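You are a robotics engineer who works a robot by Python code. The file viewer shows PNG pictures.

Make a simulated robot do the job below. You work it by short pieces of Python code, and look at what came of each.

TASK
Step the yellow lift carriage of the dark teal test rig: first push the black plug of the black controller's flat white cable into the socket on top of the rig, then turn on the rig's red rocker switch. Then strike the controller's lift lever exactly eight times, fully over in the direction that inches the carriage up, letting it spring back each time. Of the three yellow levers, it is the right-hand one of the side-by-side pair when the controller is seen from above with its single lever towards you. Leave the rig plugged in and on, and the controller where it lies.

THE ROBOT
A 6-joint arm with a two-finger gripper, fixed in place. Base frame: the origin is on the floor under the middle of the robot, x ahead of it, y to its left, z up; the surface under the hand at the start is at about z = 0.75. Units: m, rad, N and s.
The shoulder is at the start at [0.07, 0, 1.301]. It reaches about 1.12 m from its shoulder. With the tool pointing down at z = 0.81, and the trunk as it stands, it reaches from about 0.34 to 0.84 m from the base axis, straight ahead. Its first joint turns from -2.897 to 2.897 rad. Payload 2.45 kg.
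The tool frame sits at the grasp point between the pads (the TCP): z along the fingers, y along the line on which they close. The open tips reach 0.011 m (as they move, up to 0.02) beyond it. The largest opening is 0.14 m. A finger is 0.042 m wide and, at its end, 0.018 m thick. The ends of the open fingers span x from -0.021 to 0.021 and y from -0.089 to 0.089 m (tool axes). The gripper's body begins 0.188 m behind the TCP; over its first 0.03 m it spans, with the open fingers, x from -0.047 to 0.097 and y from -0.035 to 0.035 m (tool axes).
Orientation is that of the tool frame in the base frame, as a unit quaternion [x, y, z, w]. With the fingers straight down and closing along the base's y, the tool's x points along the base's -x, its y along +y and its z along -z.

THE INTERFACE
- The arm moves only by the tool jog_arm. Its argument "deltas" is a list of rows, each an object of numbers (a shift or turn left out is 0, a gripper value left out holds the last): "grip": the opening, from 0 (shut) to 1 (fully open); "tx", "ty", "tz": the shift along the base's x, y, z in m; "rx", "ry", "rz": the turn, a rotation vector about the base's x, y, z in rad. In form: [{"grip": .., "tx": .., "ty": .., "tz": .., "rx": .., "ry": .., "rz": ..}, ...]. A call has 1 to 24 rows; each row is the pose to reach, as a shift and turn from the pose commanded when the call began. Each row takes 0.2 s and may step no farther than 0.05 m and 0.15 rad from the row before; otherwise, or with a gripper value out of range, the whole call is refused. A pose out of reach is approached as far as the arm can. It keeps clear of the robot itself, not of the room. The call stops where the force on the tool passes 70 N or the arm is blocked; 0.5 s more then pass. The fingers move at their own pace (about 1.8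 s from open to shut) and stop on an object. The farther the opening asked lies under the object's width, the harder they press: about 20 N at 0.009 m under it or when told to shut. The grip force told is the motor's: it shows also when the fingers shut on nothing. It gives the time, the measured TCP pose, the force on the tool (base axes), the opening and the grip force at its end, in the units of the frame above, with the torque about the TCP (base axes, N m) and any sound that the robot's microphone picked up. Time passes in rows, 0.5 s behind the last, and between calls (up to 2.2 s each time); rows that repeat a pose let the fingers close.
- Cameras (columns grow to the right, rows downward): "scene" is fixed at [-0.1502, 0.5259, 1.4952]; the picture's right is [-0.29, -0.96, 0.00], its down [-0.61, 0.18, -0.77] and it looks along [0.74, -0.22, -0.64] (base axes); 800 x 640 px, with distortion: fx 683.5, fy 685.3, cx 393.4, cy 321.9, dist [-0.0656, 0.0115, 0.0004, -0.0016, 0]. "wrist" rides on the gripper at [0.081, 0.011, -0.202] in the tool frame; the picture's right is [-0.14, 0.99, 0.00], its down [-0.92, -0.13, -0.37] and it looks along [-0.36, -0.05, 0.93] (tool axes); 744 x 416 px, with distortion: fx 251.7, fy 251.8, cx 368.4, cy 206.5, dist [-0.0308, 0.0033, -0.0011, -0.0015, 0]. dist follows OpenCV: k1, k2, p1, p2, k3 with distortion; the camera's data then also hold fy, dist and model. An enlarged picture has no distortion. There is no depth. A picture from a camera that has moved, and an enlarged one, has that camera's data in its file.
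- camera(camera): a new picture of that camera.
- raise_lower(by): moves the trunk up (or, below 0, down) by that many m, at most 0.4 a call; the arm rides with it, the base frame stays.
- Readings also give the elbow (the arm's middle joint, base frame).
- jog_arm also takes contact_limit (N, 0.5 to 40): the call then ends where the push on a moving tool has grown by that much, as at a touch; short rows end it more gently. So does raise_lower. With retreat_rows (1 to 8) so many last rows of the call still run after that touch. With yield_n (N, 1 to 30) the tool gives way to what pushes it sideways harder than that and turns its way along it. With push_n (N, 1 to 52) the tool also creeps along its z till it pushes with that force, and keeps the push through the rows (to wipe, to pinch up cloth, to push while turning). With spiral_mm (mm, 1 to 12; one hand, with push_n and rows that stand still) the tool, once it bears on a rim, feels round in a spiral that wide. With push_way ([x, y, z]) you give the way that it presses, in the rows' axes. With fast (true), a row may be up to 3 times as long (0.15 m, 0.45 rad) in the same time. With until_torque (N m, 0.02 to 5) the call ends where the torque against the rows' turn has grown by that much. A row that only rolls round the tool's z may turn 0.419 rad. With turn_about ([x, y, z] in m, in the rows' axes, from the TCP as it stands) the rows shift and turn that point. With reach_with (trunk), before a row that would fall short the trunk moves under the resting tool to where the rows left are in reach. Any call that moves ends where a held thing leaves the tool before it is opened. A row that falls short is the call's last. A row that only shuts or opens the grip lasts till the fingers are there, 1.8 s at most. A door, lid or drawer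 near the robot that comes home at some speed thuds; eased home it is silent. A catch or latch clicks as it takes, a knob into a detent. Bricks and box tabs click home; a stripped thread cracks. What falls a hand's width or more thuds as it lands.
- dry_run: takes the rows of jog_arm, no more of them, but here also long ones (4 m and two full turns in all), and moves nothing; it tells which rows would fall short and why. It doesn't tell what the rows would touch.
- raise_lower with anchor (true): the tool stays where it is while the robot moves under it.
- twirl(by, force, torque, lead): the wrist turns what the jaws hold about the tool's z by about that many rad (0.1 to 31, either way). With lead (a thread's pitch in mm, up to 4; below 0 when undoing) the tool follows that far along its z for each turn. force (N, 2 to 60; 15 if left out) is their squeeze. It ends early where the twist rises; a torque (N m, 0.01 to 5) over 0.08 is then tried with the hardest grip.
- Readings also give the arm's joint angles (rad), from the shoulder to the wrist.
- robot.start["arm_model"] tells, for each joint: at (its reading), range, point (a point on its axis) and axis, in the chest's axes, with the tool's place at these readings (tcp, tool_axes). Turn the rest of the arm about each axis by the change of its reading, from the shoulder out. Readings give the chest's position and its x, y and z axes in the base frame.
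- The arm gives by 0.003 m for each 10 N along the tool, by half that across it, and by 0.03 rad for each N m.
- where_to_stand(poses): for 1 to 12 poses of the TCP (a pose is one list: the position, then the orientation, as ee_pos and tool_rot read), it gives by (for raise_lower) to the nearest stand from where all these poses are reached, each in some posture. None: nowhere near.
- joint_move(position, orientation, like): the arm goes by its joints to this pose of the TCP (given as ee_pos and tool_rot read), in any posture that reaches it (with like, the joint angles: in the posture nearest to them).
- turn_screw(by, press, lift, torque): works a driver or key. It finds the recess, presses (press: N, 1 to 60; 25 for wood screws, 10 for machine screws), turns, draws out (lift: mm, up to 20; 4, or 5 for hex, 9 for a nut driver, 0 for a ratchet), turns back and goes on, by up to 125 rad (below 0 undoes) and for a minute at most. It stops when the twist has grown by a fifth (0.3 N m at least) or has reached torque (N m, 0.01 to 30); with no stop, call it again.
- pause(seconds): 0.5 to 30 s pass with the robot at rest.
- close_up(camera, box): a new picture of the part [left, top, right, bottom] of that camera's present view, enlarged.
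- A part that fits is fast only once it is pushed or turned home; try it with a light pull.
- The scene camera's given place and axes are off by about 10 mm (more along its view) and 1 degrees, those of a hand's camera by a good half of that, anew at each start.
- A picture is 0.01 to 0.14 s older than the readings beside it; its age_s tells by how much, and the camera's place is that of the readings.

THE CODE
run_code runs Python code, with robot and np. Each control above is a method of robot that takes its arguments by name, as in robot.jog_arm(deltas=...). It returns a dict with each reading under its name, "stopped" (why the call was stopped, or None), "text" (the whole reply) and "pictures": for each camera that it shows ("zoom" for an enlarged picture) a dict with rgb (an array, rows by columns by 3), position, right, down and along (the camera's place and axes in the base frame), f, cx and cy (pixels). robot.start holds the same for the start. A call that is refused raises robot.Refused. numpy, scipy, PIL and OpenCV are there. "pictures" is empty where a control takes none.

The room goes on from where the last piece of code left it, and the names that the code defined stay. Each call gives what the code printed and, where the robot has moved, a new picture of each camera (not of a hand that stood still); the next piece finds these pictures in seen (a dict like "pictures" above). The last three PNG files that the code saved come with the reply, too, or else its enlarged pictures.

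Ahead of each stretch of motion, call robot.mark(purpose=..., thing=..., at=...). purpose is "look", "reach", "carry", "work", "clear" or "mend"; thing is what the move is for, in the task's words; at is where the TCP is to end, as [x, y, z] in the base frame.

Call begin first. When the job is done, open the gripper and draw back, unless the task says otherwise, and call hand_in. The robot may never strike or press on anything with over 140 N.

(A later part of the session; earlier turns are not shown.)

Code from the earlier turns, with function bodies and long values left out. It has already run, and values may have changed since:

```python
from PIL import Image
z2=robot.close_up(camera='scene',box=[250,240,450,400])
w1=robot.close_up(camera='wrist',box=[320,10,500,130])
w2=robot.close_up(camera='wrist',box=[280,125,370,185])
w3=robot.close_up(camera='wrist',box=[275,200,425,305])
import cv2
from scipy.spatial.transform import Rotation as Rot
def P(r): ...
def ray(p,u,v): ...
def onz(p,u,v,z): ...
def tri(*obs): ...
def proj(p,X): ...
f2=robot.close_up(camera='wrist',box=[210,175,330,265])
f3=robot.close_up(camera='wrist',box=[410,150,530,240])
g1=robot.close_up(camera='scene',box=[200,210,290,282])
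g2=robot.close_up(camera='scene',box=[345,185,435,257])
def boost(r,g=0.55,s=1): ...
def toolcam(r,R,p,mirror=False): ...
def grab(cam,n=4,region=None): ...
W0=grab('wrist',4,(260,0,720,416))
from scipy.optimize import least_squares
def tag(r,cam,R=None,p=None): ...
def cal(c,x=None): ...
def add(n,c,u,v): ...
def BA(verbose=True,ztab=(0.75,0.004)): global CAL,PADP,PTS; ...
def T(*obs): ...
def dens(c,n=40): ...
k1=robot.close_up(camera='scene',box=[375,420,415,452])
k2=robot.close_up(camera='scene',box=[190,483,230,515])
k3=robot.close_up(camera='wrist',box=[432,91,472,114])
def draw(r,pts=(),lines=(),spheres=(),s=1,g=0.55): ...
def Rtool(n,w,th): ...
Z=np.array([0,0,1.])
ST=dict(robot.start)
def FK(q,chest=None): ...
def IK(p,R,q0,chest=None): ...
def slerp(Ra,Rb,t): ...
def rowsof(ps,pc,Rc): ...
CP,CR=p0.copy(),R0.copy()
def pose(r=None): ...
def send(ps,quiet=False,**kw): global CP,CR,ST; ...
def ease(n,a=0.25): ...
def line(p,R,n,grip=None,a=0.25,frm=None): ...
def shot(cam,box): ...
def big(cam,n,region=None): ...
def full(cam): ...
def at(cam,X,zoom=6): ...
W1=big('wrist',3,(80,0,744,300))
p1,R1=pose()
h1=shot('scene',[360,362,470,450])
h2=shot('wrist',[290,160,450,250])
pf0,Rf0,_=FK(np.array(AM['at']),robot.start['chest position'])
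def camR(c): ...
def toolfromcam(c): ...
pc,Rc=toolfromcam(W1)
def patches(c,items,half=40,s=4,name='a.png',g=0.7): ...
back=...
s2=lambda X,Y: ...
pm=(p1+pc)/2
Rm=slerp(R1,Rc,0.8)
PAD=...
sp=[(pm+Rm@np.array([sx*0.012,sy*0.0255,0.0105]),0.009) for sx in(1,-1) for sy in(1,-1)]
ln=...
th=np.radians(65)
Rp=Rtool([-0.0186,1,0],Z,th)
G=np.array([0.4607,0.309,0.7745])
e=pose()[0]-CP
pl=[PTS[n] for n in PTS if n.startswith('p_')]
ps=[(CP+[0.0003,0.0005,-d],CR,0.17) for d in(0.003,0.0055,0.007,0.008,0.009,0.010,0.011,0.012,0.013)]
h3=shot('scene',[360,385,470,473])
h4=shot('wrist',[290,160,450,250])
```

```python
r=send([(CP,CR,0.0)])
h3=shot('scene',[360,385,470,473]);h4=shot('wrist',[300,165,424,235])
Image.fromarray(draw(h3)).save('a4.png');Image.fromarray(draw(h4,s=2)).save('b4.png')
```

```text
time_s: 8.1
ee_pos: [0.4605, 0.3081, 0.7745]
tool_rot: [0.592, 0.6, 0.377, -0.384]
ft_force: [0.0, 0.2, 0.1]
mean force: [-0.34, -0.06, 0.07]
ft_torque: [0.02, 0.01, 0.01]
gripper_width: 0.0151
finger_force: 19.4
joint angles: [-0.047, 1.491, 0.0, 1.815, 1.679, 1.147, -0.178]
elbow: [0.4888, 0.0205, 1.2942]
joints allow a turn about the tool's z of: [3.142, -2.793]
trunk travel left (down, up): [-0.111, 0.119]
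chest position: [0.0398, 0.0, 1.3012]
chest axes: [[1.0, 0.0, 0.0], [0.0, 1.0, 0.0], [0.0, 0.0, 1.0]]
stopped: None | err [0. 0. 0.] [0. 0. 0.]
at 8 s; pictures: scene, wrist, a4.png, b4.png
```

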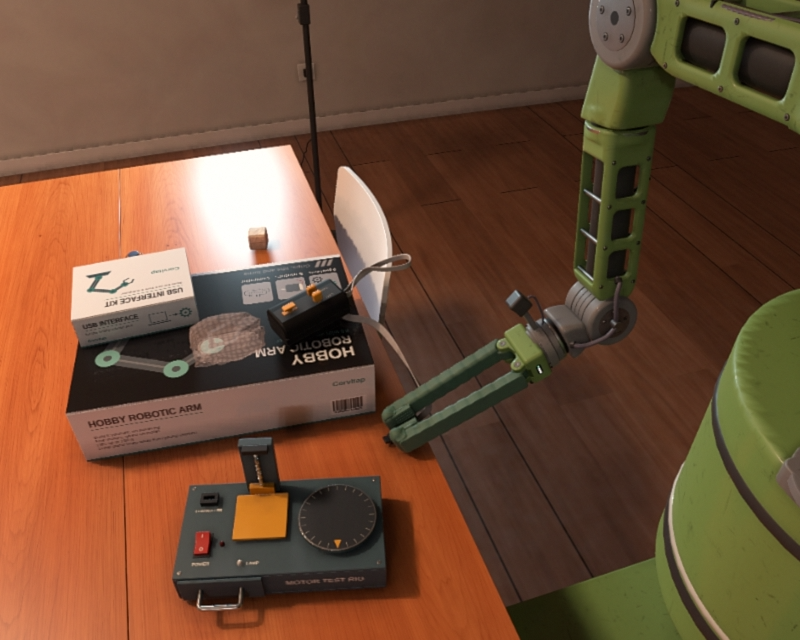

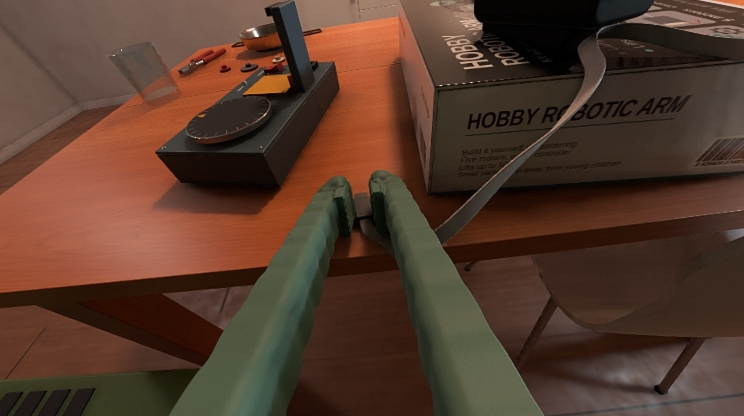

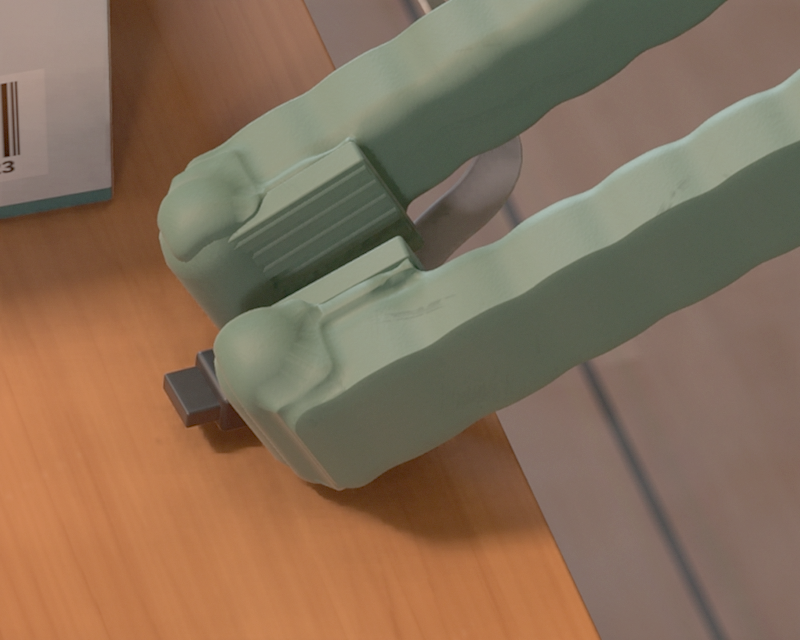

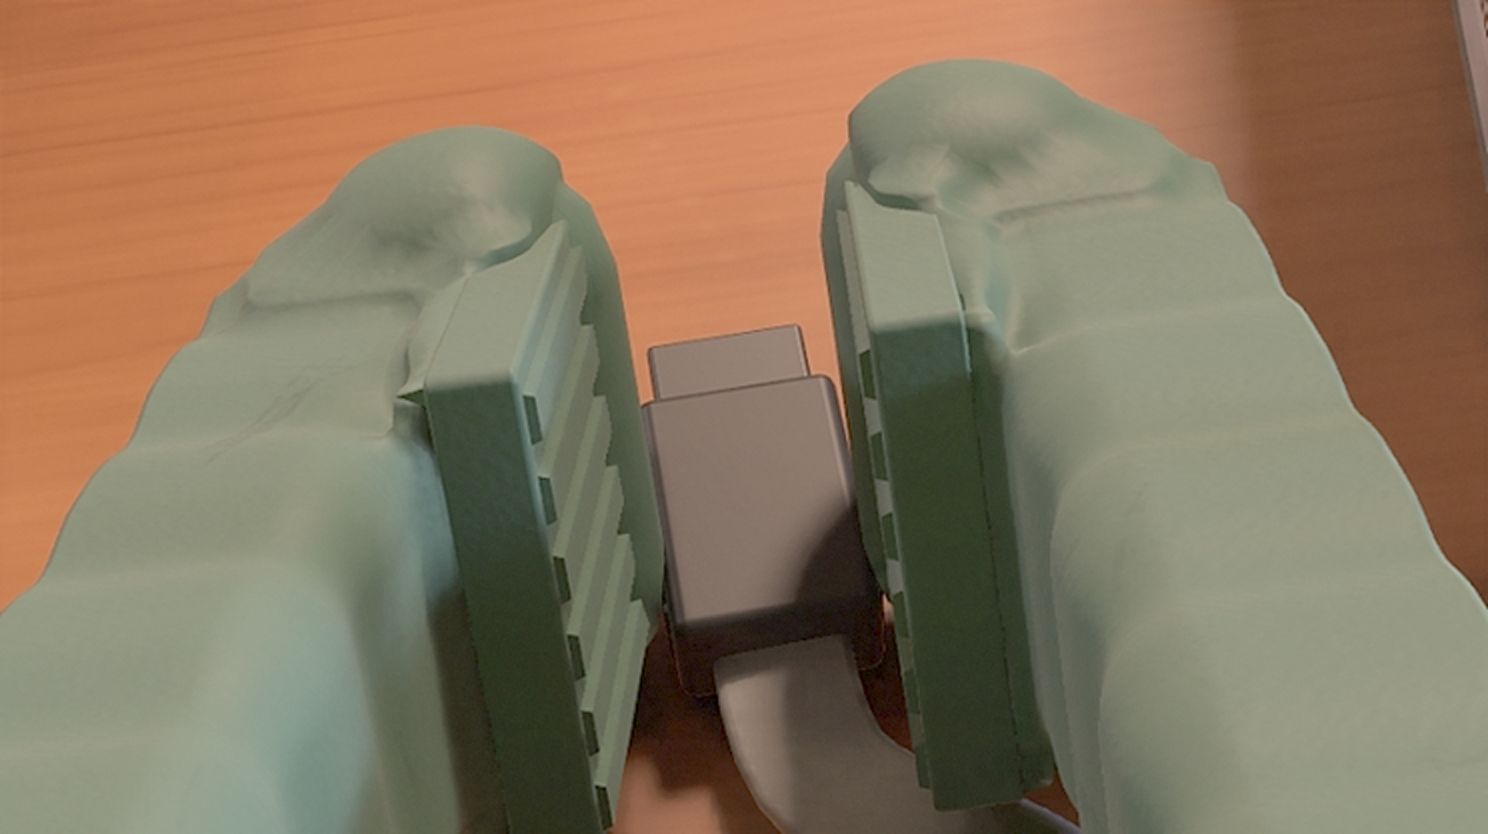

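```python
# plug frame: a (nose), b (=tool y side, R+), h (up face); origin at shoulder centre
def plugpt(n,D):
    L,W,H,l,w,h=D;sy=1 if n[1]=='R' else -1;sz=1 if n[2]=='t' else -1
    return np.array({'n':(l,sy*w/2,sz*h/2),'r':(0,sy*w/2,sz*h/2),'s':(0,sy*W/2,sz*H/2),'b':(-L,sy*W/2,sz*H/2)}[n[0]])*[1,-1,1]
DIM=np.array([0.022,0.0145,0.009,0.008,0.012,0.0045])
def fitplug(obs,pg,Rg,dims=False):
    global DIM
    def f(x):
        D=x[6:] if dims else DIM;R=Rot.from_rotvec(x[3:6]).as_matrix()@Rg
        r=[]
        for c,n,u,v in obs:
            X=x[:3]+R@plugpt(n,D);r.append((proj(c,X)-(u,v))/c['f']*np.linalg.norm(X-c['position'])*1000)
        return np.concatenate(r)
    s=least_squares(f,np.r_[pg,0,0,0,DIM] if dims else np.r_[pg,0,0,0],x_scale=0.001)
    if dims: DIM=s.x[6:];print('DIM',DIM)
    print('rms mm',np.sqrt((s.fun**2).mean()))
    return s.x[:3],Rot.from_rotvec(s.x[3:6]).as_matrix()@Rg
Rg=np.c_[[0,1,0],[-1,0,0],[0,0,1.]]
o=[(cal(k1),n,u,v) for n,u,v in[('nRt',200,339),('nLt',238,431),('nLb',241,455),('sRt',269,291),('sLt',316,402),('sLb',318,460),('bRt',486,238),('bLt',535,347),('bLb',536,405)]]
o+=[(cal(h2),n,*s2(u,v)) for n,u,v in[('nLt',671,540),('nRt',770,530),('sLt',661,586),('sRt',786,571),('bLt',673,755),('bRt',803,740),('bLb',680,781),('bRb',808,767)]]
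pp,Rpl=fitplug(o,np.array([0.46,0.328,0.755]),Rg,True);print(pp,Rpl)
o=[(cal(h3),n,u,v) for n,u,v in[('nRt',163,377),('nLt',186,413),('nLb',187,428),('sRt',196,354),('sLb',222,431)]]
ow=[(cal(h4),n,*s2(u,v)) for n,u,v in[('nLt',647,347),('nRt',801,324),('sLt',641,403),('sRt',831,373),('bLt',679,627),('bRt',875,594),('bLb',684,699),('bRb',886,665)]]
pt,Rt=toolfromcam(h4)
for oo in(ow,o+ow):
    pp,Rpl=fitplug(oo,pp,Rg);print(pp,'\n',Rpl,'\nin tool',Rt.T@(pp-pt),'\n',Rt.T@Rpl)
PLp,PLR=Rt.T@(pp-pt),Rt.T@Rpl
href=h4
print('glass',onz(cal(W1),262,290,0.752))
```

```text
DIM [0.0217 0.0146 0.0078 0.0073 0.012  0.0032]
rms mm 0.11504263749765702
[0.4603 0.328  0.7552] [[-0.0142 -0.9997  0.0199]
 [ 0.9999 -0.0141  0.0017]
 [-0.0015  0.0199  0.9998]]
rms mm 0.17967231678496445
[0.4603 0.325  0.7606] 
 [[-0.0999 -0.9932  0.0604]
 [ 0.9924 -0.1039 -0.0662]
 [ 0.0721  0.0533  0.996 ]] 
in tool [-0.0064 -0.0014  0.02  ] 
 [[ 0.4839  0.0091  0.8751]
 [-0.0857 -0.9946  0.0577]
 [ 0.8709 -0.103  -0.4806]]
rms mm 0.38447921657602996
[0.4597 0.3274 0.7578] 
 [[-0.1173 -0.9889  0.0914]
 [ 0.9906 -0.123  -0.0597]
 [ 0.0703  0.0835  0.994 ]] 
in tool [-0.0079 -0.0021  0.0233] 
 [[ 0.4817  0.0284  0.8759]
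 [-0.1032 -0.9907  0.0888]
 [ 0.8703 -0.1331 -0.4743]]
glass [0.0402 0.7202 0.752 ]
at 8 s; pictures: none, as the robot has not moved
```

```python
from scipy.interpolate import CubicSpline, PchipInterpolator
uu=(PTS['sc_sock']-PTS['sc_db']+PTS['sc_pow']-PTS['sc_df']);uu[2]=0;U=uu/np.linalg.norm(uu);V=np.cross(U,Z);print(U,V)
sk=[T((k2,*a),(k3,*b)) for a,b in[((308,274),(422,248)),((482,264),(309,234)),((475,319),(318,188)),((297,329),(430,201)),((271,227),(440,293)),((533,213),(275,274)),((514,367),(303,140)),((245,381),(467,159))]]
for s in sk: print(s)
SOCK=np.mean([s[0] for s in sk],0);print('SOCK',SOCK)
Rgoal=np.c_[-Z,np.cross(-V,-Z),-V]
Ri=Rgoal@PLR.T;pi=SOCK-Ri@PLp;print(pi,Ri)
def path(pts,n,a=0.2):
    pts=np.array(pts,float);s=np.r_[0,np.cumsum(np.linalg.norm(np.diff(pts,axis=0),axis=1))];s/=s[-1]
    t=ease(n,a);return CubicSpline(s,pts,bc_type='natural')(t),t
pts,ts=path([CP,[0.462,0.31,0.84],[0.462,0.35,0.925],[0.452,0.45,0.955],[0.425,0.555,0.94],pi+[0.004,0.003,0.065],pi+[0,0,0.028]],32)
def carryR(t,b):
    u=np.clip((t-0.08)/0.74,0,1);u=0.5*u+0.5*u*u*(3-2*u)
    return Rot.from_rotvec(np.array(b)*np.sin(np.pi*u)).as_matrix()@slerp(CR,Ri,u)
for b in([-0.2,-0.1,0],[-0.3,-0.1,0],[-0.2,-0.25,0],[0,-0.3,0],[0.1,-0.25,0]):
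    q=np.array(ST['joint angles']);Q=[q]
    for p,t in zip(pts,ts): q,e=IK(p,carryR(t,b),q);Q.append(q)
    Q=np.array(Q);print(b,'min q6',Q[:,5].min(),'min q4',Q[:,3].min(),'max step',np.abs(np.diff(Q,axis=0)).max(0),Q[-1])
print(pts)
```

```text
[0.2378 0.9713 0.    ] [ 0.9713 -0.2378  0.    ]
(array([0.4012, 0.5841, 0.8047]), array([0.0002, 0.0002]))
(array([0.3977, 0.5704, 0.8048]), array([0., 0.]))
(array([0.3925, 0.5715, 0.8047]), array([0., 0.]))
(array([0.3959, 0.5853, 0.8047]), array([0., 0.]))
(array([0.4068, 0.5865, 0.8046]), array([0.0001, 0.0001]))
(array([0.4017, 0.566 , 0.8046]), array([0.0001, 0.0001]))
(array([0.3867, 0.5693, 0.8052]), array([0.0003, 0.0003]))
(array([0.3917, 0.5898, 0.8052]), array([0., 0.]))
SOCK [0.3968 0.5779 0.8048]
[0.3788 0.581  0.8214] [[-0.8575  0.1493  0.4923]
 [ 0.1807  0.9834  0.0165]
 [-0.4817  0.1032 -0.8703]]
[-0.2, -0.1, 0] min q6 0.11141096829038362 min q4 1.5816033137950352 max step [0.1014 0.1058 0.     0.0677 1.033  0.1388 1.0136] [-1.3136  1.1     0.      1.5816 -1.0675  0.5688  2.4424]
[-0.3, -0.1, 0] min q6 0.16191373016638527 min q4 1.581603313795076 max step [0.1043 0.1126 0.     0.0721 0.7523 0.1493 0.7326] [-1.3136  1.1    -0.      1.5816 -1.0675  0.5688  2.4424]
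[-0.2, -0.25, 0] min q6 0.1221834055319181 min q4 1.5816033137949526 max step [0.1146 0.1072 0.     0.0753 1.0579 0.1412 1.0696] [-1.3136  1.1     0.      1.5816  5.2157  0.5688 -3.8408]
[0, -0.3, 0] min q6 0.2735119425540408 min q4 1.5816033137953989 max step [0.1154 0.0904 0.     0.088  0.5    0.0986 0.5135] [-1.3136  1.1     0.      1.5816  5.2157  0.5688 -3.8408]
[0.1, -0.25, 0] min q6 0.2488931314888801 min q4 1.5816033137952954 max step [0.1126 0.0823 0.     0.0919 0.5922 0.1093 0.6086] [-1.3136  1.1    -0.      1.5816  5.2157  0.5688 -3.8408]
[[0.4605 0.3081 0.776 ]
 [0.4606 0.3079 0.7804]
 [0.4608 0.3077 0.7877]
 [0.461  0.3075 0.7979]
 [0.4613 0.3076 0.8112]
 [0.4617 0.3086 0.8275]
 [0.4622 0.3111 0.8468]
 [0.4626 0.3157 0.8661]
 [0.4628 0.3223 0.8847]
 [0.4628 0.3311 0.902 ]
 [0.4625 0.3421 0.9171]
 [0.4616 0.3555 0.9294]
 [0.4602 0.371  0.9387]
 [0.4585 0.3883 0.9454]
 [0.4565 0.407  0.95  ]
 [0.4544 0.4267 0.953 ]
 [0.4523 0.447  0.9548]
 [0.4503 0.4674 0.9559]
 [0.4479 0.4876 0.9561]
 [0.4447 0.507  0.9549]
 [0.44   0.5252 0.952 ]
 [0.4334 0.5417 0.947 ]
 [0.4242 0.5559 0.9394]
 [0.4126 0.5676 0.9289]
 [0.4002 0.5764 0.9159]
 [0.3893 0.5819 0.9007]
 [0.3827 0.584  0.8861]
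 [0.38   0.5838 0.8733]
 [0.3791 0.5828 0.8629]
 [0.3789 0.5818 0.8555]
 [0.3788 0.5812 0.8509]
 [0.3788 0.581  0.8494]]
at 8 s; pictures: none, as the robot has not moved
```

```python
for b in([-0.3,0.2,0],[-0.4,0.25,0],[-0.3,0.35,0],[-0.45,0.35,0],[-0.2,0.45,0]):
    q=np.array(ST['joint angles']);Q=[q]
    for p,t in zip(pts,ts): q,e=IK(p,carryR(t,b),q);Q.append(q)
    Rs=[CR]+[carryR(t,b) for t in ts];st=[Rot.from_matrix(B@A.T).magnitude() for A,B in zip(Rs[:-1],Rs[1:])]
    Q=np.array(Q);print(b,'min q6',Q[:,5].min().round(2),'min q4',Q[:,3].min().round(2),'max step',np.abs(np.diff(Q,axis=0)).max(0),Q[-1],max(st),sum(st))
```

```text
[-0.3, 0.2, 0] min q6 0.54 min q4 1.58 max step [0.0831 0.106  0.     0.0609 0.247  0.1053 0.2365] [-1.3136  1.1    -0.      1.5816 -1.0675  0.5688  2.4424] 0.1364556904878203 2.1405736231557997
[-0.4, 0.25, 0] min q6 0.57 min q4 1.58 max step [0.0844 0.1118 0.     0.0781 0.2791 0.1147 0.2831] [-1.3136  1.1    -0.      1.5816 -1.0675  0.5688  2.4424] 0.14419942756584117 2.2364470468944146
[-0.3, 0.35, 0] min q6 0.55 min q4 1.58 max step [0.0748 0.1022 0.     0.0719 0.2131 0.0921 0.221 ] [-1.3136  1.1    -0.      1.5816 -1.0675  0.5688  2.4424] 0.13583525090958337 2.233146253583336
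[-0.45, 0.35, 0] min q6 0.57 min q4 1.5 max step [0.0813 0.1123 0.     0.096  0.2721 0.1119 0.297 ] [-1.3136  1.1    -0.      1.5816 -1.0675  0.5688  2.4424] 0.14679710815653713 2.3443418493780155
[-0.2, 0.45, 0] min q6 0.52 min q4 1.58 max step [0.0805 0.0922 0.     0.0674 0.2532 0.075  0.2362] [-1.3136  1.1    -0.      1.5816 -1.0675  0.5688  2.4424] 0.15021401982057797 2.2488401558232956
at 8 s; pictures: none, as the robot has not moved
```

```python
ctrl=np.array([CP,[0.462,0.31,0.84],[0.462,0.35,0.925],[0.452,0.45,0.955],[0.425,0.555,0.94],pi+[0.004,0.003,0.065],pi+[0,0,0.028]])
s=np.r_[0,np.cumsum(np.linalg.norm(np.diff(ctrl,axis=0),axis=1))];s/=s[-1];SPL=CubicSpline(s,ctrl,bc_type='natural');RA=CR.copy()
def carry(t):
    u=np.clip((t-0.08)/0.74,0,1);u=0.5*u+0.5*u*u*(3-2*u)
    return SPL(t),Rot.from_rotvec(np.array([-0.3,0.25,0])*np.sin(np.pi*u)).as_matrix()@slerp(RA,Ri,u)
ps=[carry(0.58*t) for t in ease(20,0.18)]
print(robot.dry_run(deltas=rowsof(ps,CP,CR))['text'])
robot.mark(purpose='carry',thing='black plug',at=pi.tolist())
r=send(ps)
h4=shot('wrist',[300,165,424,235]);h3=shot('scene',[200,220,460,428])
Image.fromarray(np.hstack([draw(href),draw(h4)])).save('a5.png');Image.fromarray(draw(h3,g=0.7)).save('b5.png')
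```

```text
every row is in reach
time_s: 12.4
ee_pos: [0.4499, 0.4685, 0.9542]
tool_rot: [0.267, 0.964, 0.01, 0.007]
ft_force: [0.6, 0.3, 0.0]
ft_torque: [-0.02, 0.04, -0.02]
gripper_width: 0.0151
finger_force: 19.6
joint angles: [-0.892, 0.817, 0.0, 1.676, -0.009, 0.623, 1.438]
elbow: [0.2798, 0.2568, 1.5569]
joints allow a turn about the tool's z of: [1.571, -4.363]
trunk travel left (down, up): [-0.111, 0.119]
chest position: [0.04, 0.0, 1.3012]
chest axes: [[1.0, 0.0, -0.0001], [0.0, 1.0, 0.0], [0.0001, 0.0, 1.0]]
stopped: None | err [-0.0003  0.0001 -0.0017] [-0.0041 -0.0014  0.003 ]
at 13 s; pictures: scene, wrist, a5.png, b5.png
```

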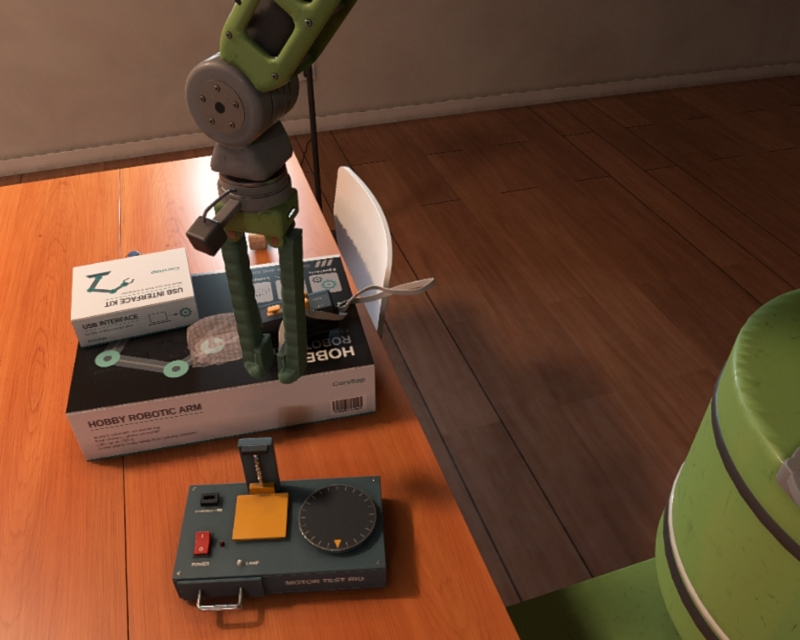

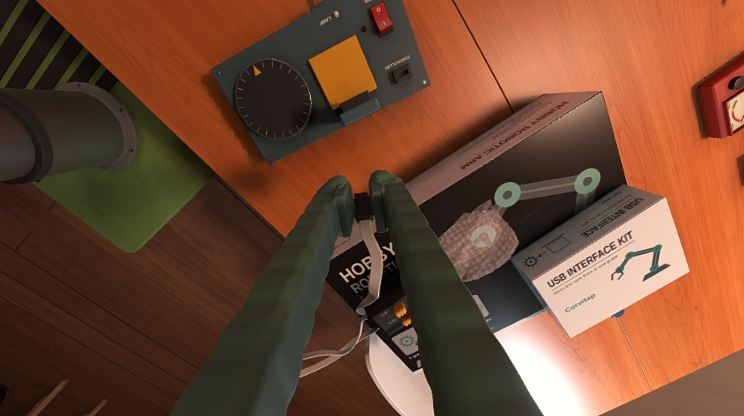

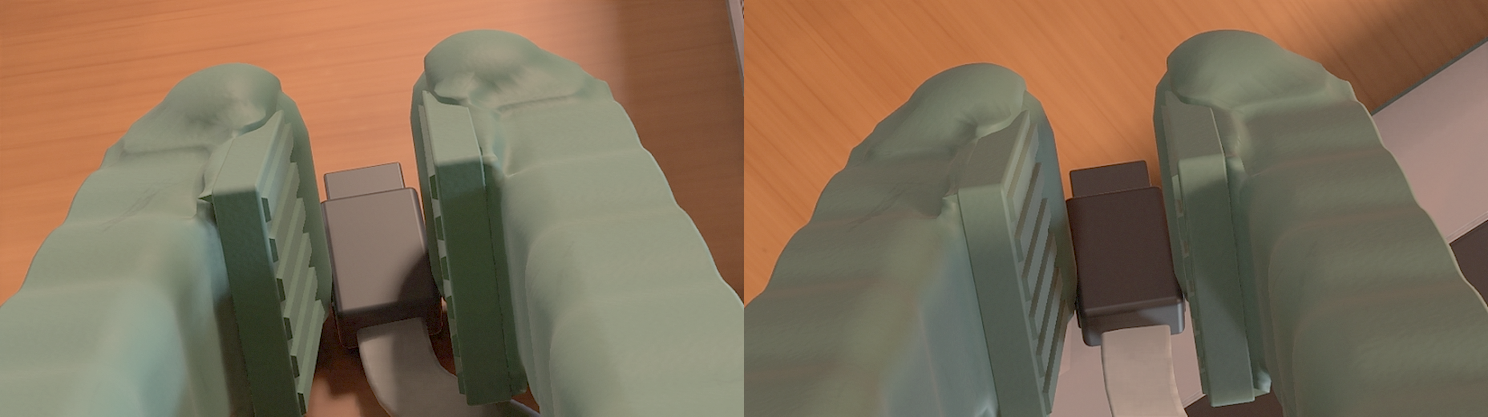

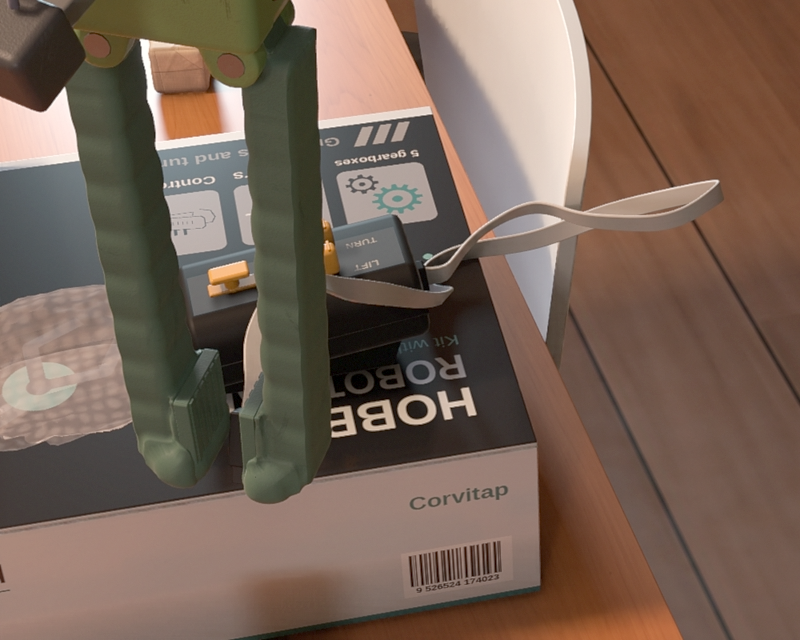

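```python
m1=shot('scene',[250,240,450,400]);m2=shot('wrist',[290,270,470,390]);m3=shot('scene',[295,270,385,342]);m4=shot('wrist',[335,290,435,350])
Image.fromarray(np.hstack([boost(z2),boost(m1)])).save('a6.png');Image.fromarray(np.vstack([boost(m2,s=2),boost(m4,s=2)])).save('b6.png');Image.fromarray(boost(m3,s=2)).save('c6.png')
```

```text
at 13 s; pictures: a6.png, b6.png, c6.png
```

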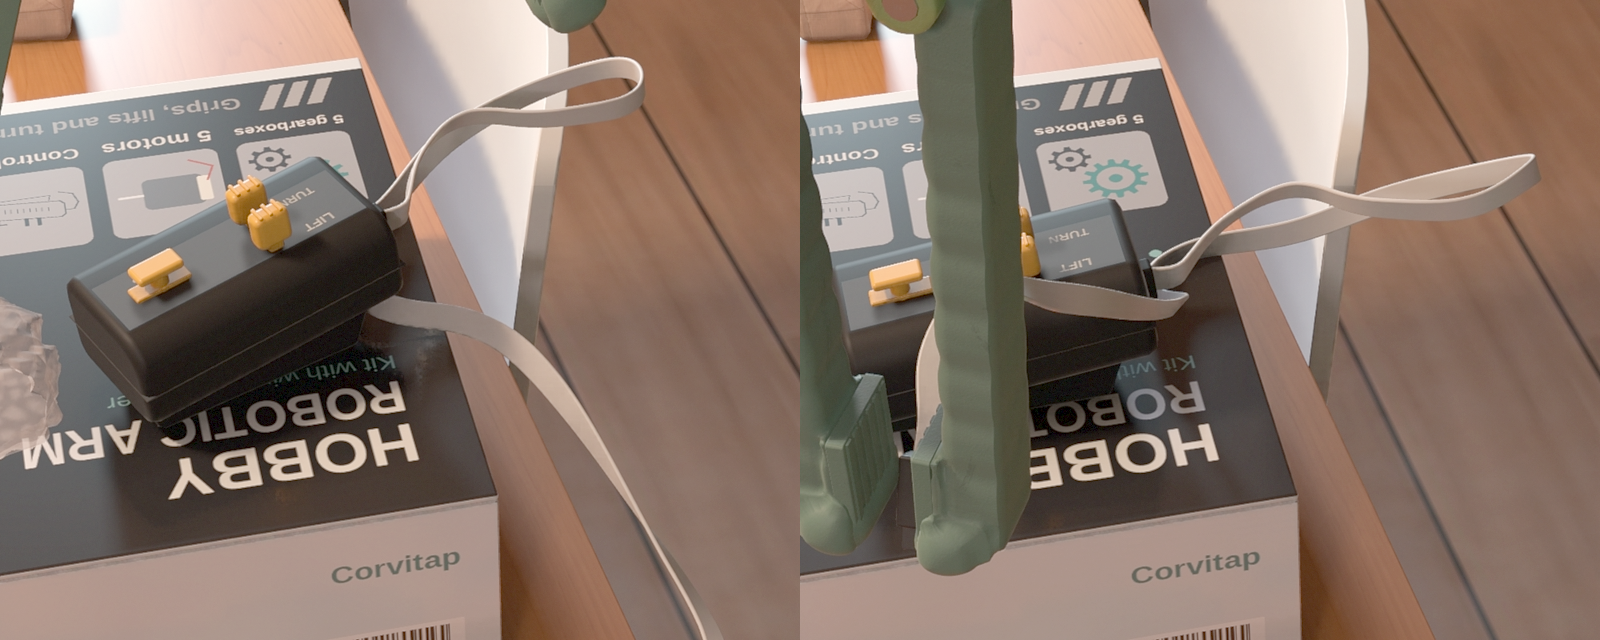

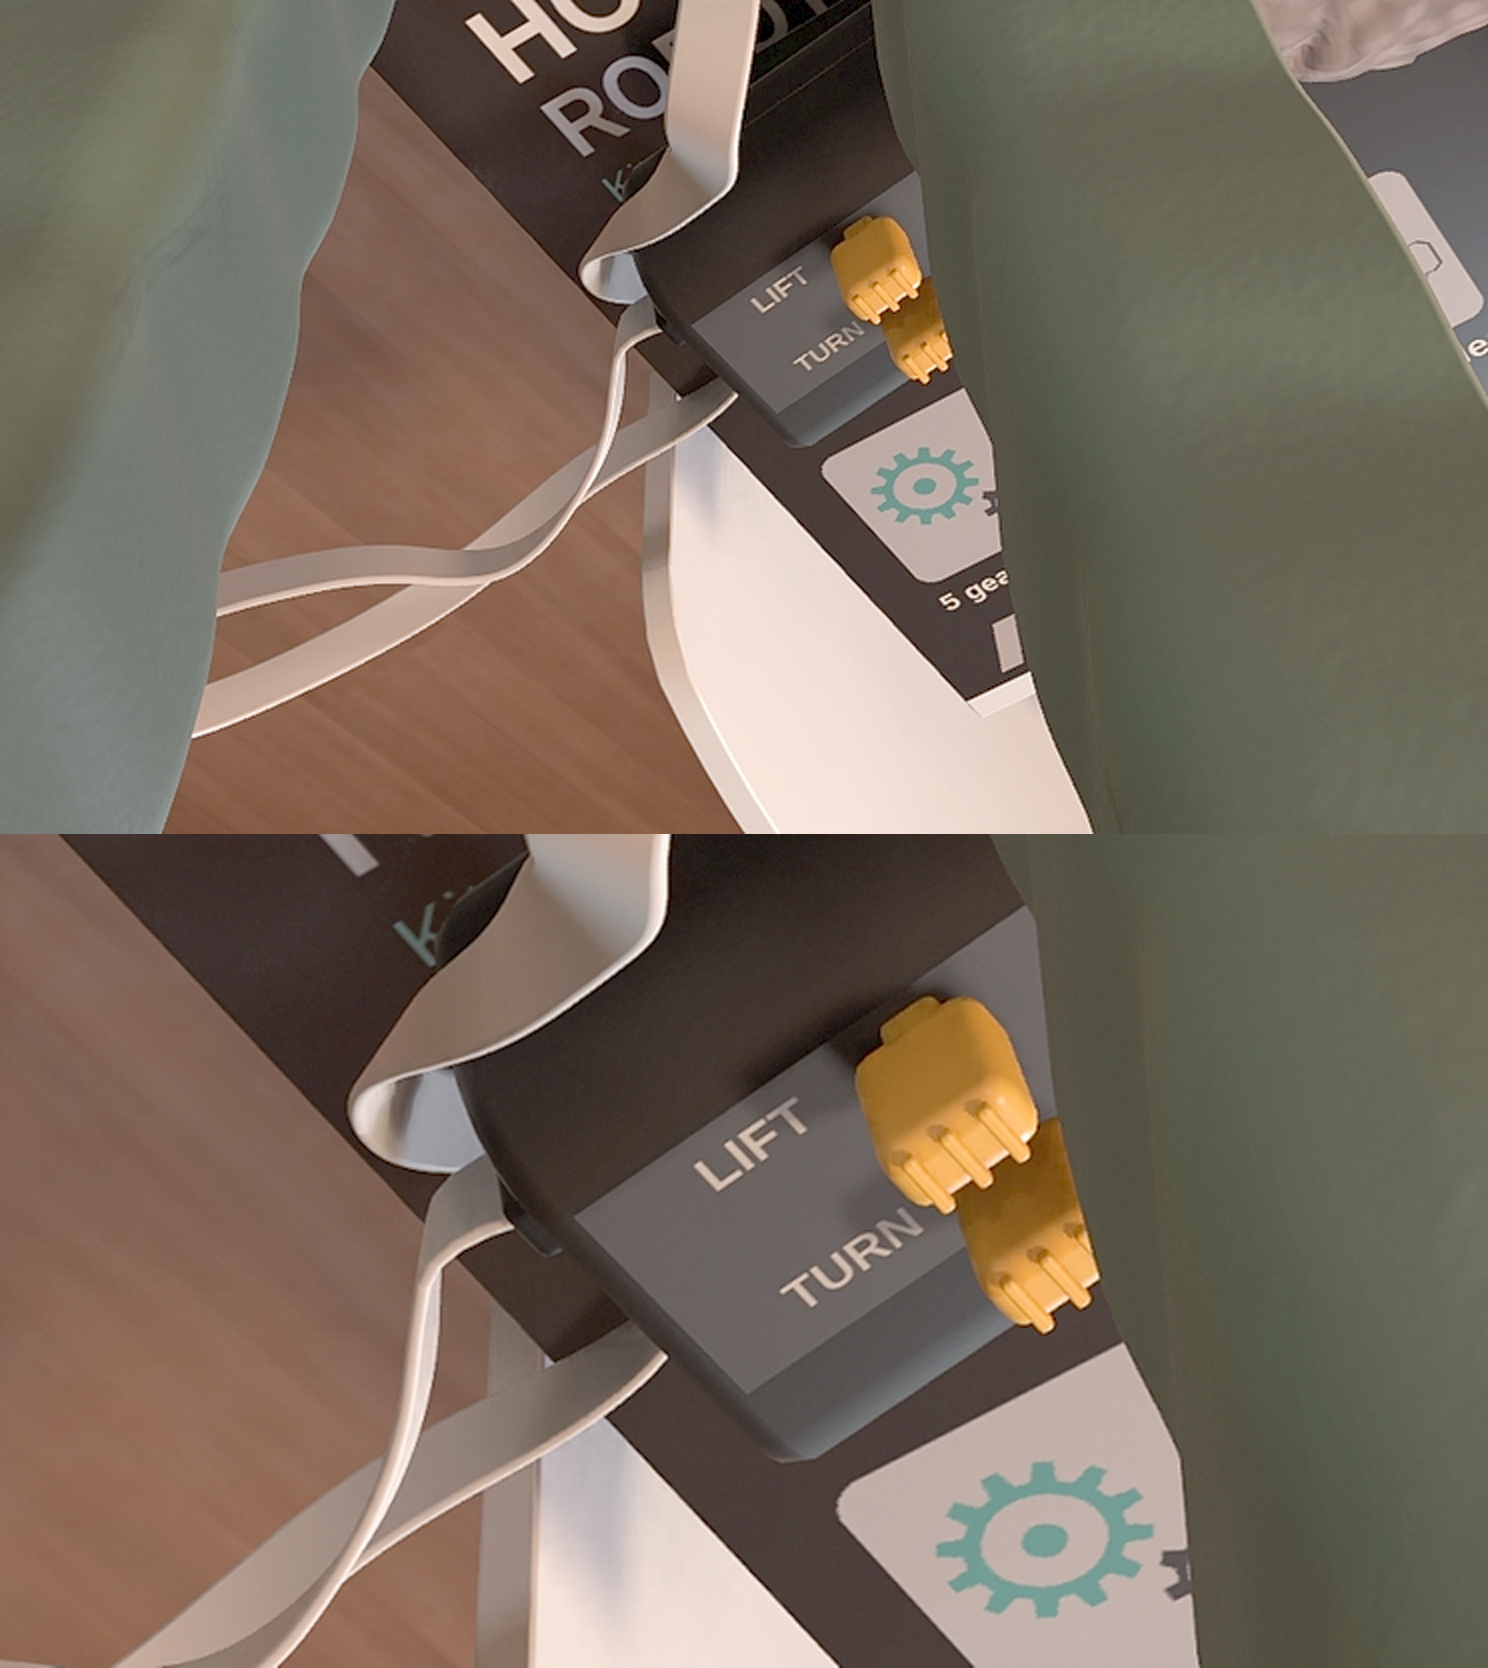

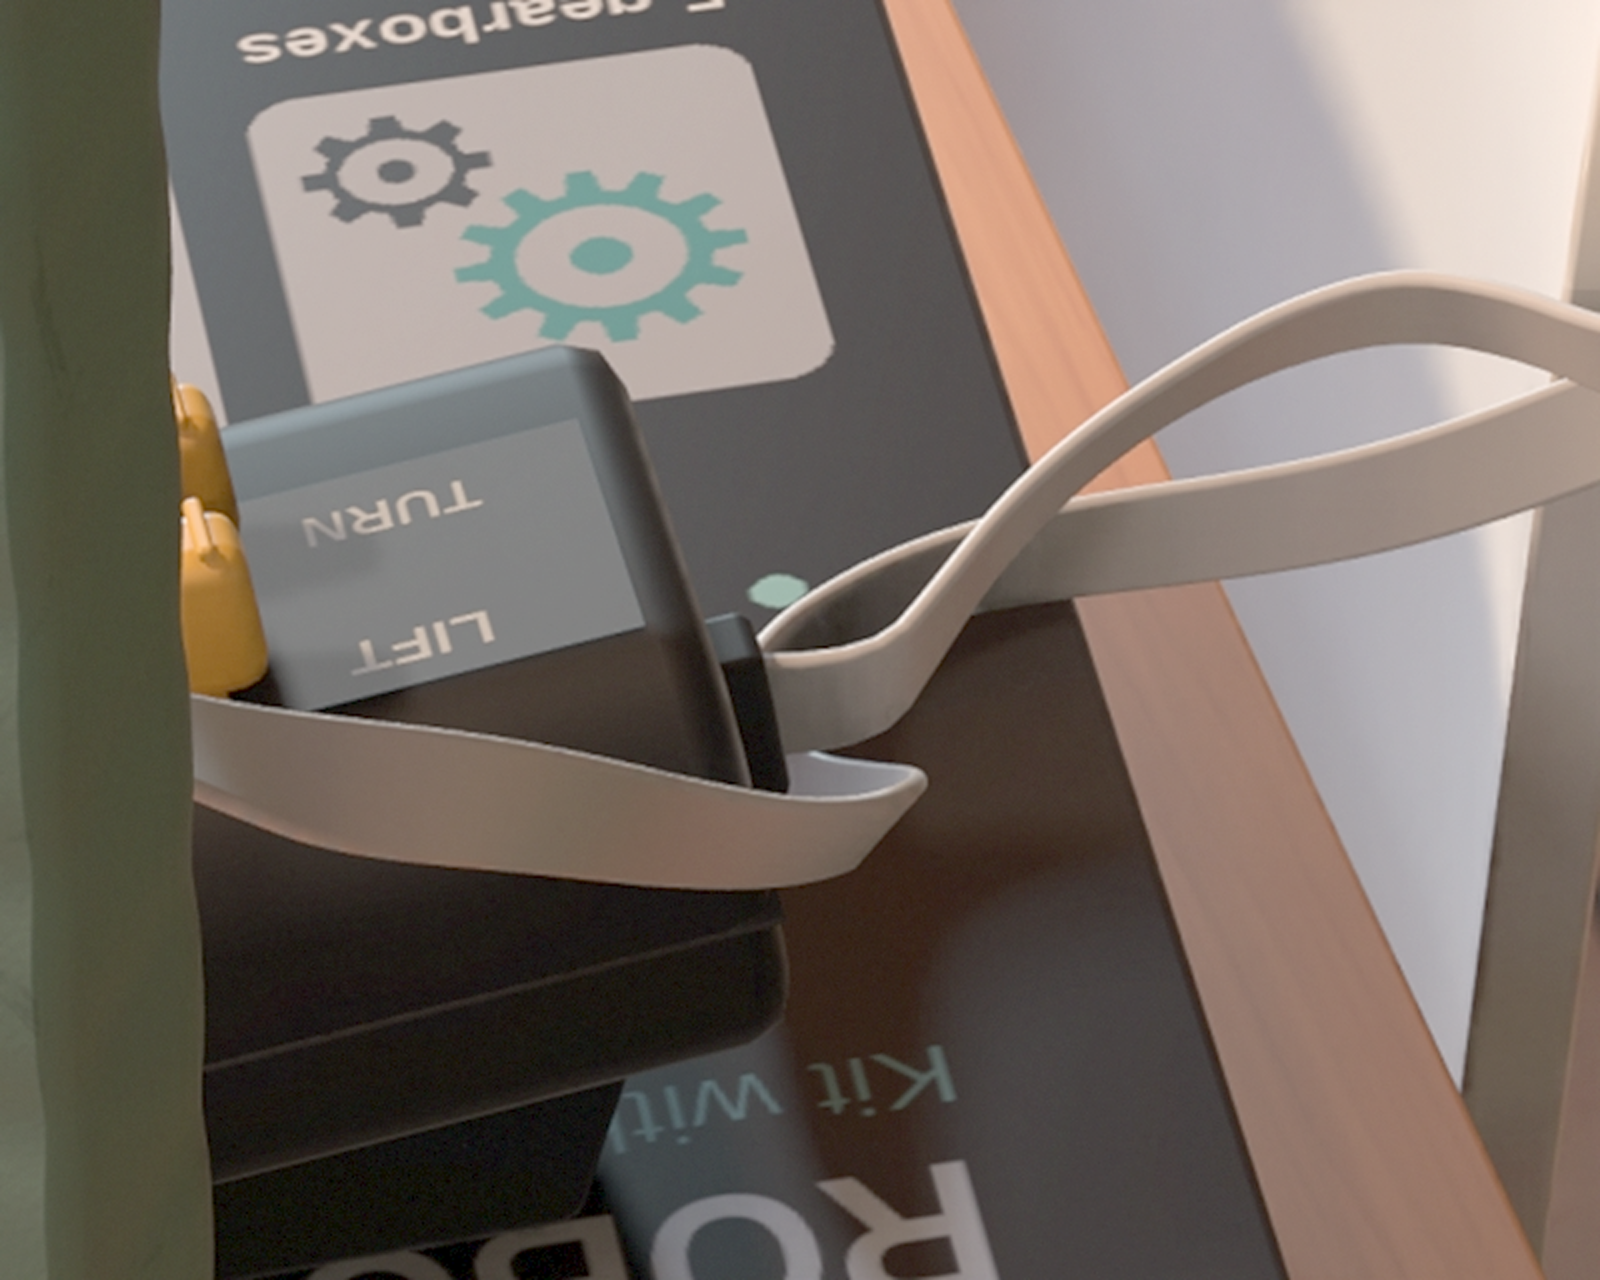

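```python
A0=T((z2,362,208),(W1,1638.5,173.6));B0=T((z2,322,169),(W1,1750,133.6));C0=T((z2,131,331),(W1,1292.4,76.1))
print(A0,B0,C0)
A1=T((m3,*s2(645,626)),(m4,*s2(575,383)));B1=T((m3,*s2(578,418)),(m4,*s2(748,560)));print(A1,B1)
E1=onz(cal(m3),*s2(318,708),A1[0][2]);E2=onz(cal(m4),*s2(1026,72),A1[0][2])
ang=lambda d:np.degrees(np.arctan2(d[1],d[0]))
print('axis0',ang(A0[0]-C0[0]),'axis now',ang(A1[0]-E1),ang(A1[0]-E2),ang(B1[0]-A1[0])-90,ang(B0[0]-A0[0])-90)
print('single',onz(cal(z2),155,266,0.91),onz(cal(m1),96,270,0.91))
print('cable hook',T((m3,*s2(922,772)),(m4,*s2(352,275))))
m5=shot('wrist',[270,180,480,298]);m6=shot('wrist',[340,205,420,250]);m7=shot('scene',[240,295,350,383])
Image.fromarray(boost(m5,s=2)).save('a7.png');Image.fromarray(boost(m7,s=1)).save('b7.png')
```

```text
(array([0.6251, 0.3486, 0.9053]), array([0.0009, 0.0009])) (array([0.6517, 0.357 , 0.9058]), array([0.0006, 0.0006])) (array([0.5918, 0.4407, 0.8957]), array([0.0004, 0.0004]))
(array([0.5957, 0.3689, 0.9074]), array([0.0009, 0.0009])) (array([0.624 , 0.3677, 0.9074]), array([0.0008, 0.0008]))
axis0 -70.12032834737253 axis now -82.57656608938966 -88.15612127429998 -92.46470780168647 -72.41364498346317
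single [0.6066 0.4279 0.91  ] [0.6106 0.448  0.91  ]
cable hook (array([0.5844, 0.3506, 0.8941]), array([0.0014, 0.0014]))
at 13 s; pictures: a7.png, b7.png
```

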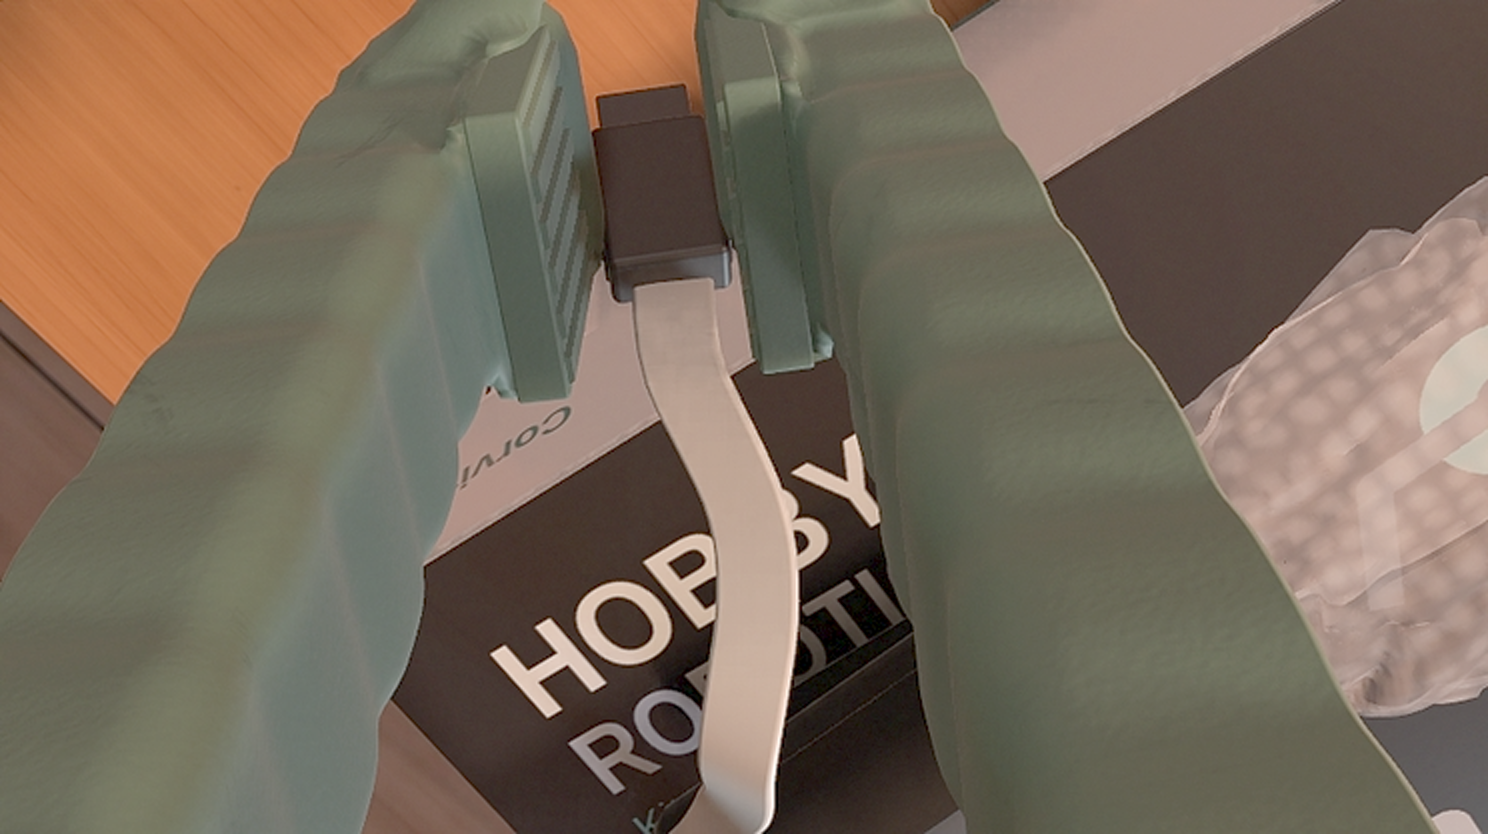

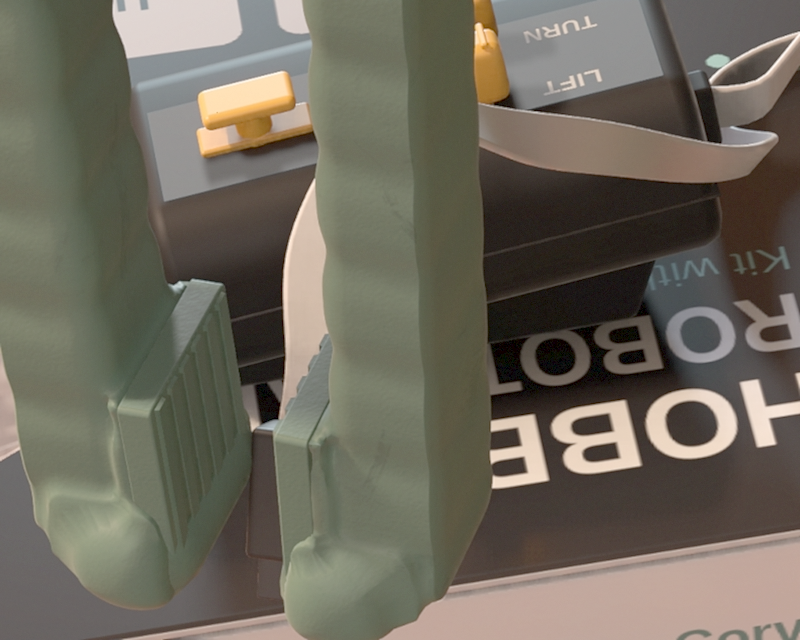

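```python
r=robot.pause(seconds=1.5);print(r['text'])
def curve(ca,pa,cb,pb,zr=(0.8,0.97)):
    ca,cb=cal(ca),cal(cb);d=dens(np.array(pb,float),30);out=[]
    for s in pa:
        rr=[tri((ca,*s),(cb,*w)) for w in d];e=np.array([r[1][0] for r in rr])
        idx=[i for i in range(len(e)) if e[i]<0.003 and e[i]<=e[max(0,i-15):i+16].min() and zr[0]<rr[i][0][2]<zr[1]]
        print(s,[tuple(rr[i][0].round(3).tolist()) for i in idx])
print('before: strand from the controller')
curve(z2,[(388,217),(402,212),(415,180),(440,140),(470,117),(520,119),(580,117),(625,105),(641,78)],w3,[(331,217),(316,225),(308,260),(295,295),(265,318),(220,313),(170,310),(125,322),(114,348)])
print('before: return strand')
curve(z2,[(625,66),(590,72),(540,90),(490,110),(440,140),(405,178),(385,202)],w3,[(114,348),(130,372),(170,377),(220,362),(270,335),(315,295),(355,252)])
print('now: from the controller')
curve(m1,[(355,278),(378,275),(405,240),(450,205),(495,192),(550,202),(620,212),(690,205)],m2,[s2(*p) for p in[(655,318),(625,335),(615,400),(597,465),(560,520),(500,560),(430,565),(350,565),(220,595)]])
print('now: return')
curve(m1,[(355,265),(390,248),(450,240),(510,228),(570,202),(640,182)],m2,[s2(*p) for p in[(730,385),(660,425),(600,465),(500,560),(400,610),(300,665),(200,715)]])
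print('now: to plug')
curve(m7,[(775,142),(740,165),(660,160),(570,143),(490,125),(300,230),(290,330),(287,410)],m5,[s2(*p) for p in[(672,290),(690,380),(740,480),(755,600),(740,720),(735,800)]])
```

```text
time_s: 14.2
ee_pos: [0.4498, 0.4683, 0.9542]
tool_rot: [0.267, 0.964, 0.01, 0.007]
ft_force: [-1.0, -0.2, 0.3]
mean force: [0.05, -0.18, -0.32]
ft_torque: [0.01, -0.01, -0.02]
gripper_width: 0.0151
finger_force: 20.4
joint angles: [-0.892, 0.817, 0.0, 1.676, -0.009, 0.623, 1.438]
elbow: [0.2798, 0.2568, 1.5569]
trunk travel left (down, up): [-0.111, 0.119]
chest position: [0.0398, 0.0, 1.3012]
chest axes: [[1.0, 0.0, 0.0], [0.0, 1.0, 0.0], [0.0, 0.0, 1.0]]
before: strand from the controller
(388, 217) [(0.629, 0.338, 0.895)]
(402, 212) [(0.632, 0.332, 0.893)]
(415, 180) [(0.66, 0.32, 0.886)]
(440, 140) [(0.679, 0.305, 0.888)]
(470, 117) [(0.677, 0.293, 0.898)]
(520, 119) [(0.675, 0.274, 0.894)]
(580, 117) [(0.671, 0.25, 0.893)]
(625, 105) [(0.675, 0.231, 0.892)]
(641, 78) [(0.687, 0.22, 0.895)]
before: return strand
(625, 66) [(0.714, 0.217, 0.882)]
(590, 72) [(0.724, 0.229, 0.875)]
(540, 90) [(0.727, 0.25, 0.869)]
(490, 110) [(0.718, 0.274, 0.87)]
(440, 140) [(0.702, 0.299, 0.871)]
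(405, 178) [(0.695, 0.315, 0.861)]
(385, 202) [(0.686, 0.326, 0.858)]
now: from the controller
(355, 278) [(0.599, 0.358, 0.895)]
(378, 275) [(0.608, 0.348, 0.886)]
(405, 240) [(0.613, 0.336, 0.896)]
(450, 205) [(0.626, 0.315, 0.898)]
(495, 192) [(0.631, 0.296, 0.895), (0.569, 0.314, 0.944)]
(550, 202) [(0.666, 0.264, 0.859), (0.593, 0.287, 0.917)]
(620, 212) [(0.711, 0.22, 0.811), (0.626, 0.249, 0.879)]
(690, 205) [(0.611, 0.227, 0.886)]
now: return
(355, 265) []
(390, 248) [(0.66, 0.331, 0.856)]
(450, 240) [(0.664, 0.306, 0.851)]
(510, 228) [(0.67, 0.28, 0.846)]
(570, 202) [(0.671, 0.254, 0.853)]
(640, 182) [(0.649, 0.233, 0.873)]
now: to plug
(775, 142) []
(740, 165) []
(660, 160) []
(570, 143) []
(490, 125) [(0.538, 0.413, 0.948)]
(300, 230) []
(290, 330) []
(287, 410) [(0.466, 0.461, 0.956)]
at 14 s; pictures: scene, wrist
```

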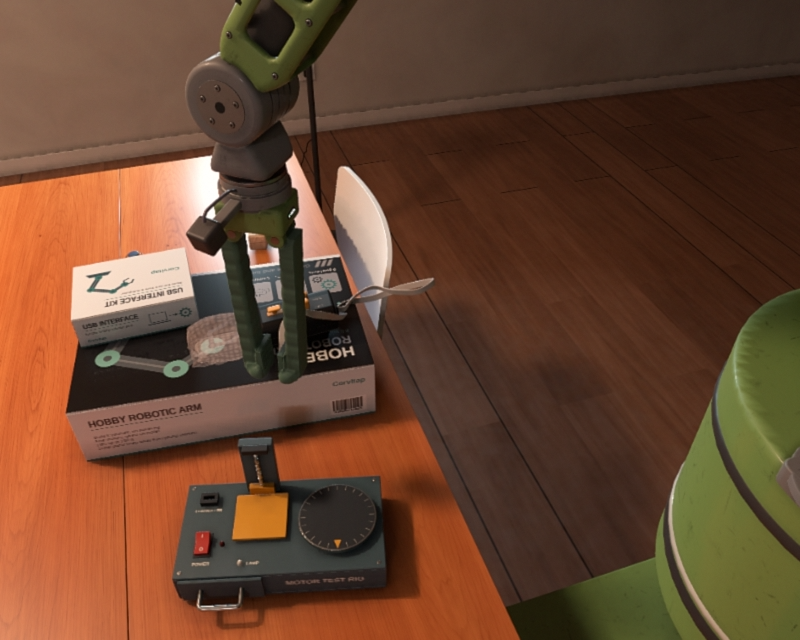

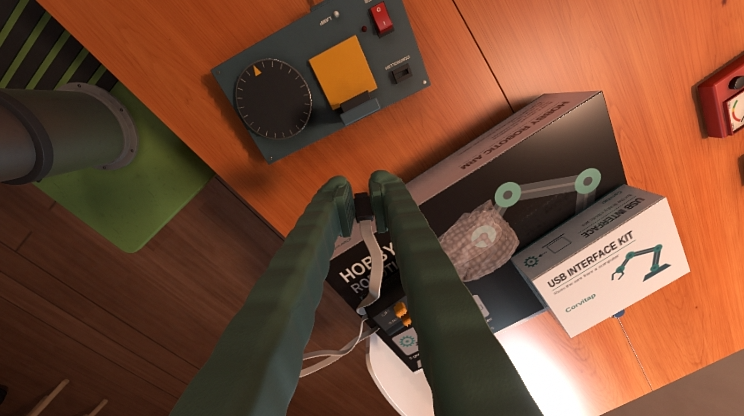

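```python
m1b=shot('scene',[250,240,450,400])
def over(a,b,g=0.6):
    A=cv2.cvtColor(boost(a,g),cv2.COLOR_RGB2GRAY);B=cv2.cvtColor(boost(b,g),cv2.COLOR_RGB2GRAY);return np.dstack([A,B,B])
Image.fromarray(np.hstack([over(m1,m1b),over(z2,m1b)])).save('a8.png')
m8=shot('scene',[335,255,445,343]);Image.fromarray(boost(m8,0.7,2)).save('b8.png')
im=boost(W1,0.4)[150:520,1180:1850];Image.fromarray(cv2.resize(im,None,fx=2.4,fy=2.4,interpolation=cv2.INTER_CUBIC)).save('c8.png')
```

```text
at 14 s; pictures: a8.png, b8.png, c8.png
```

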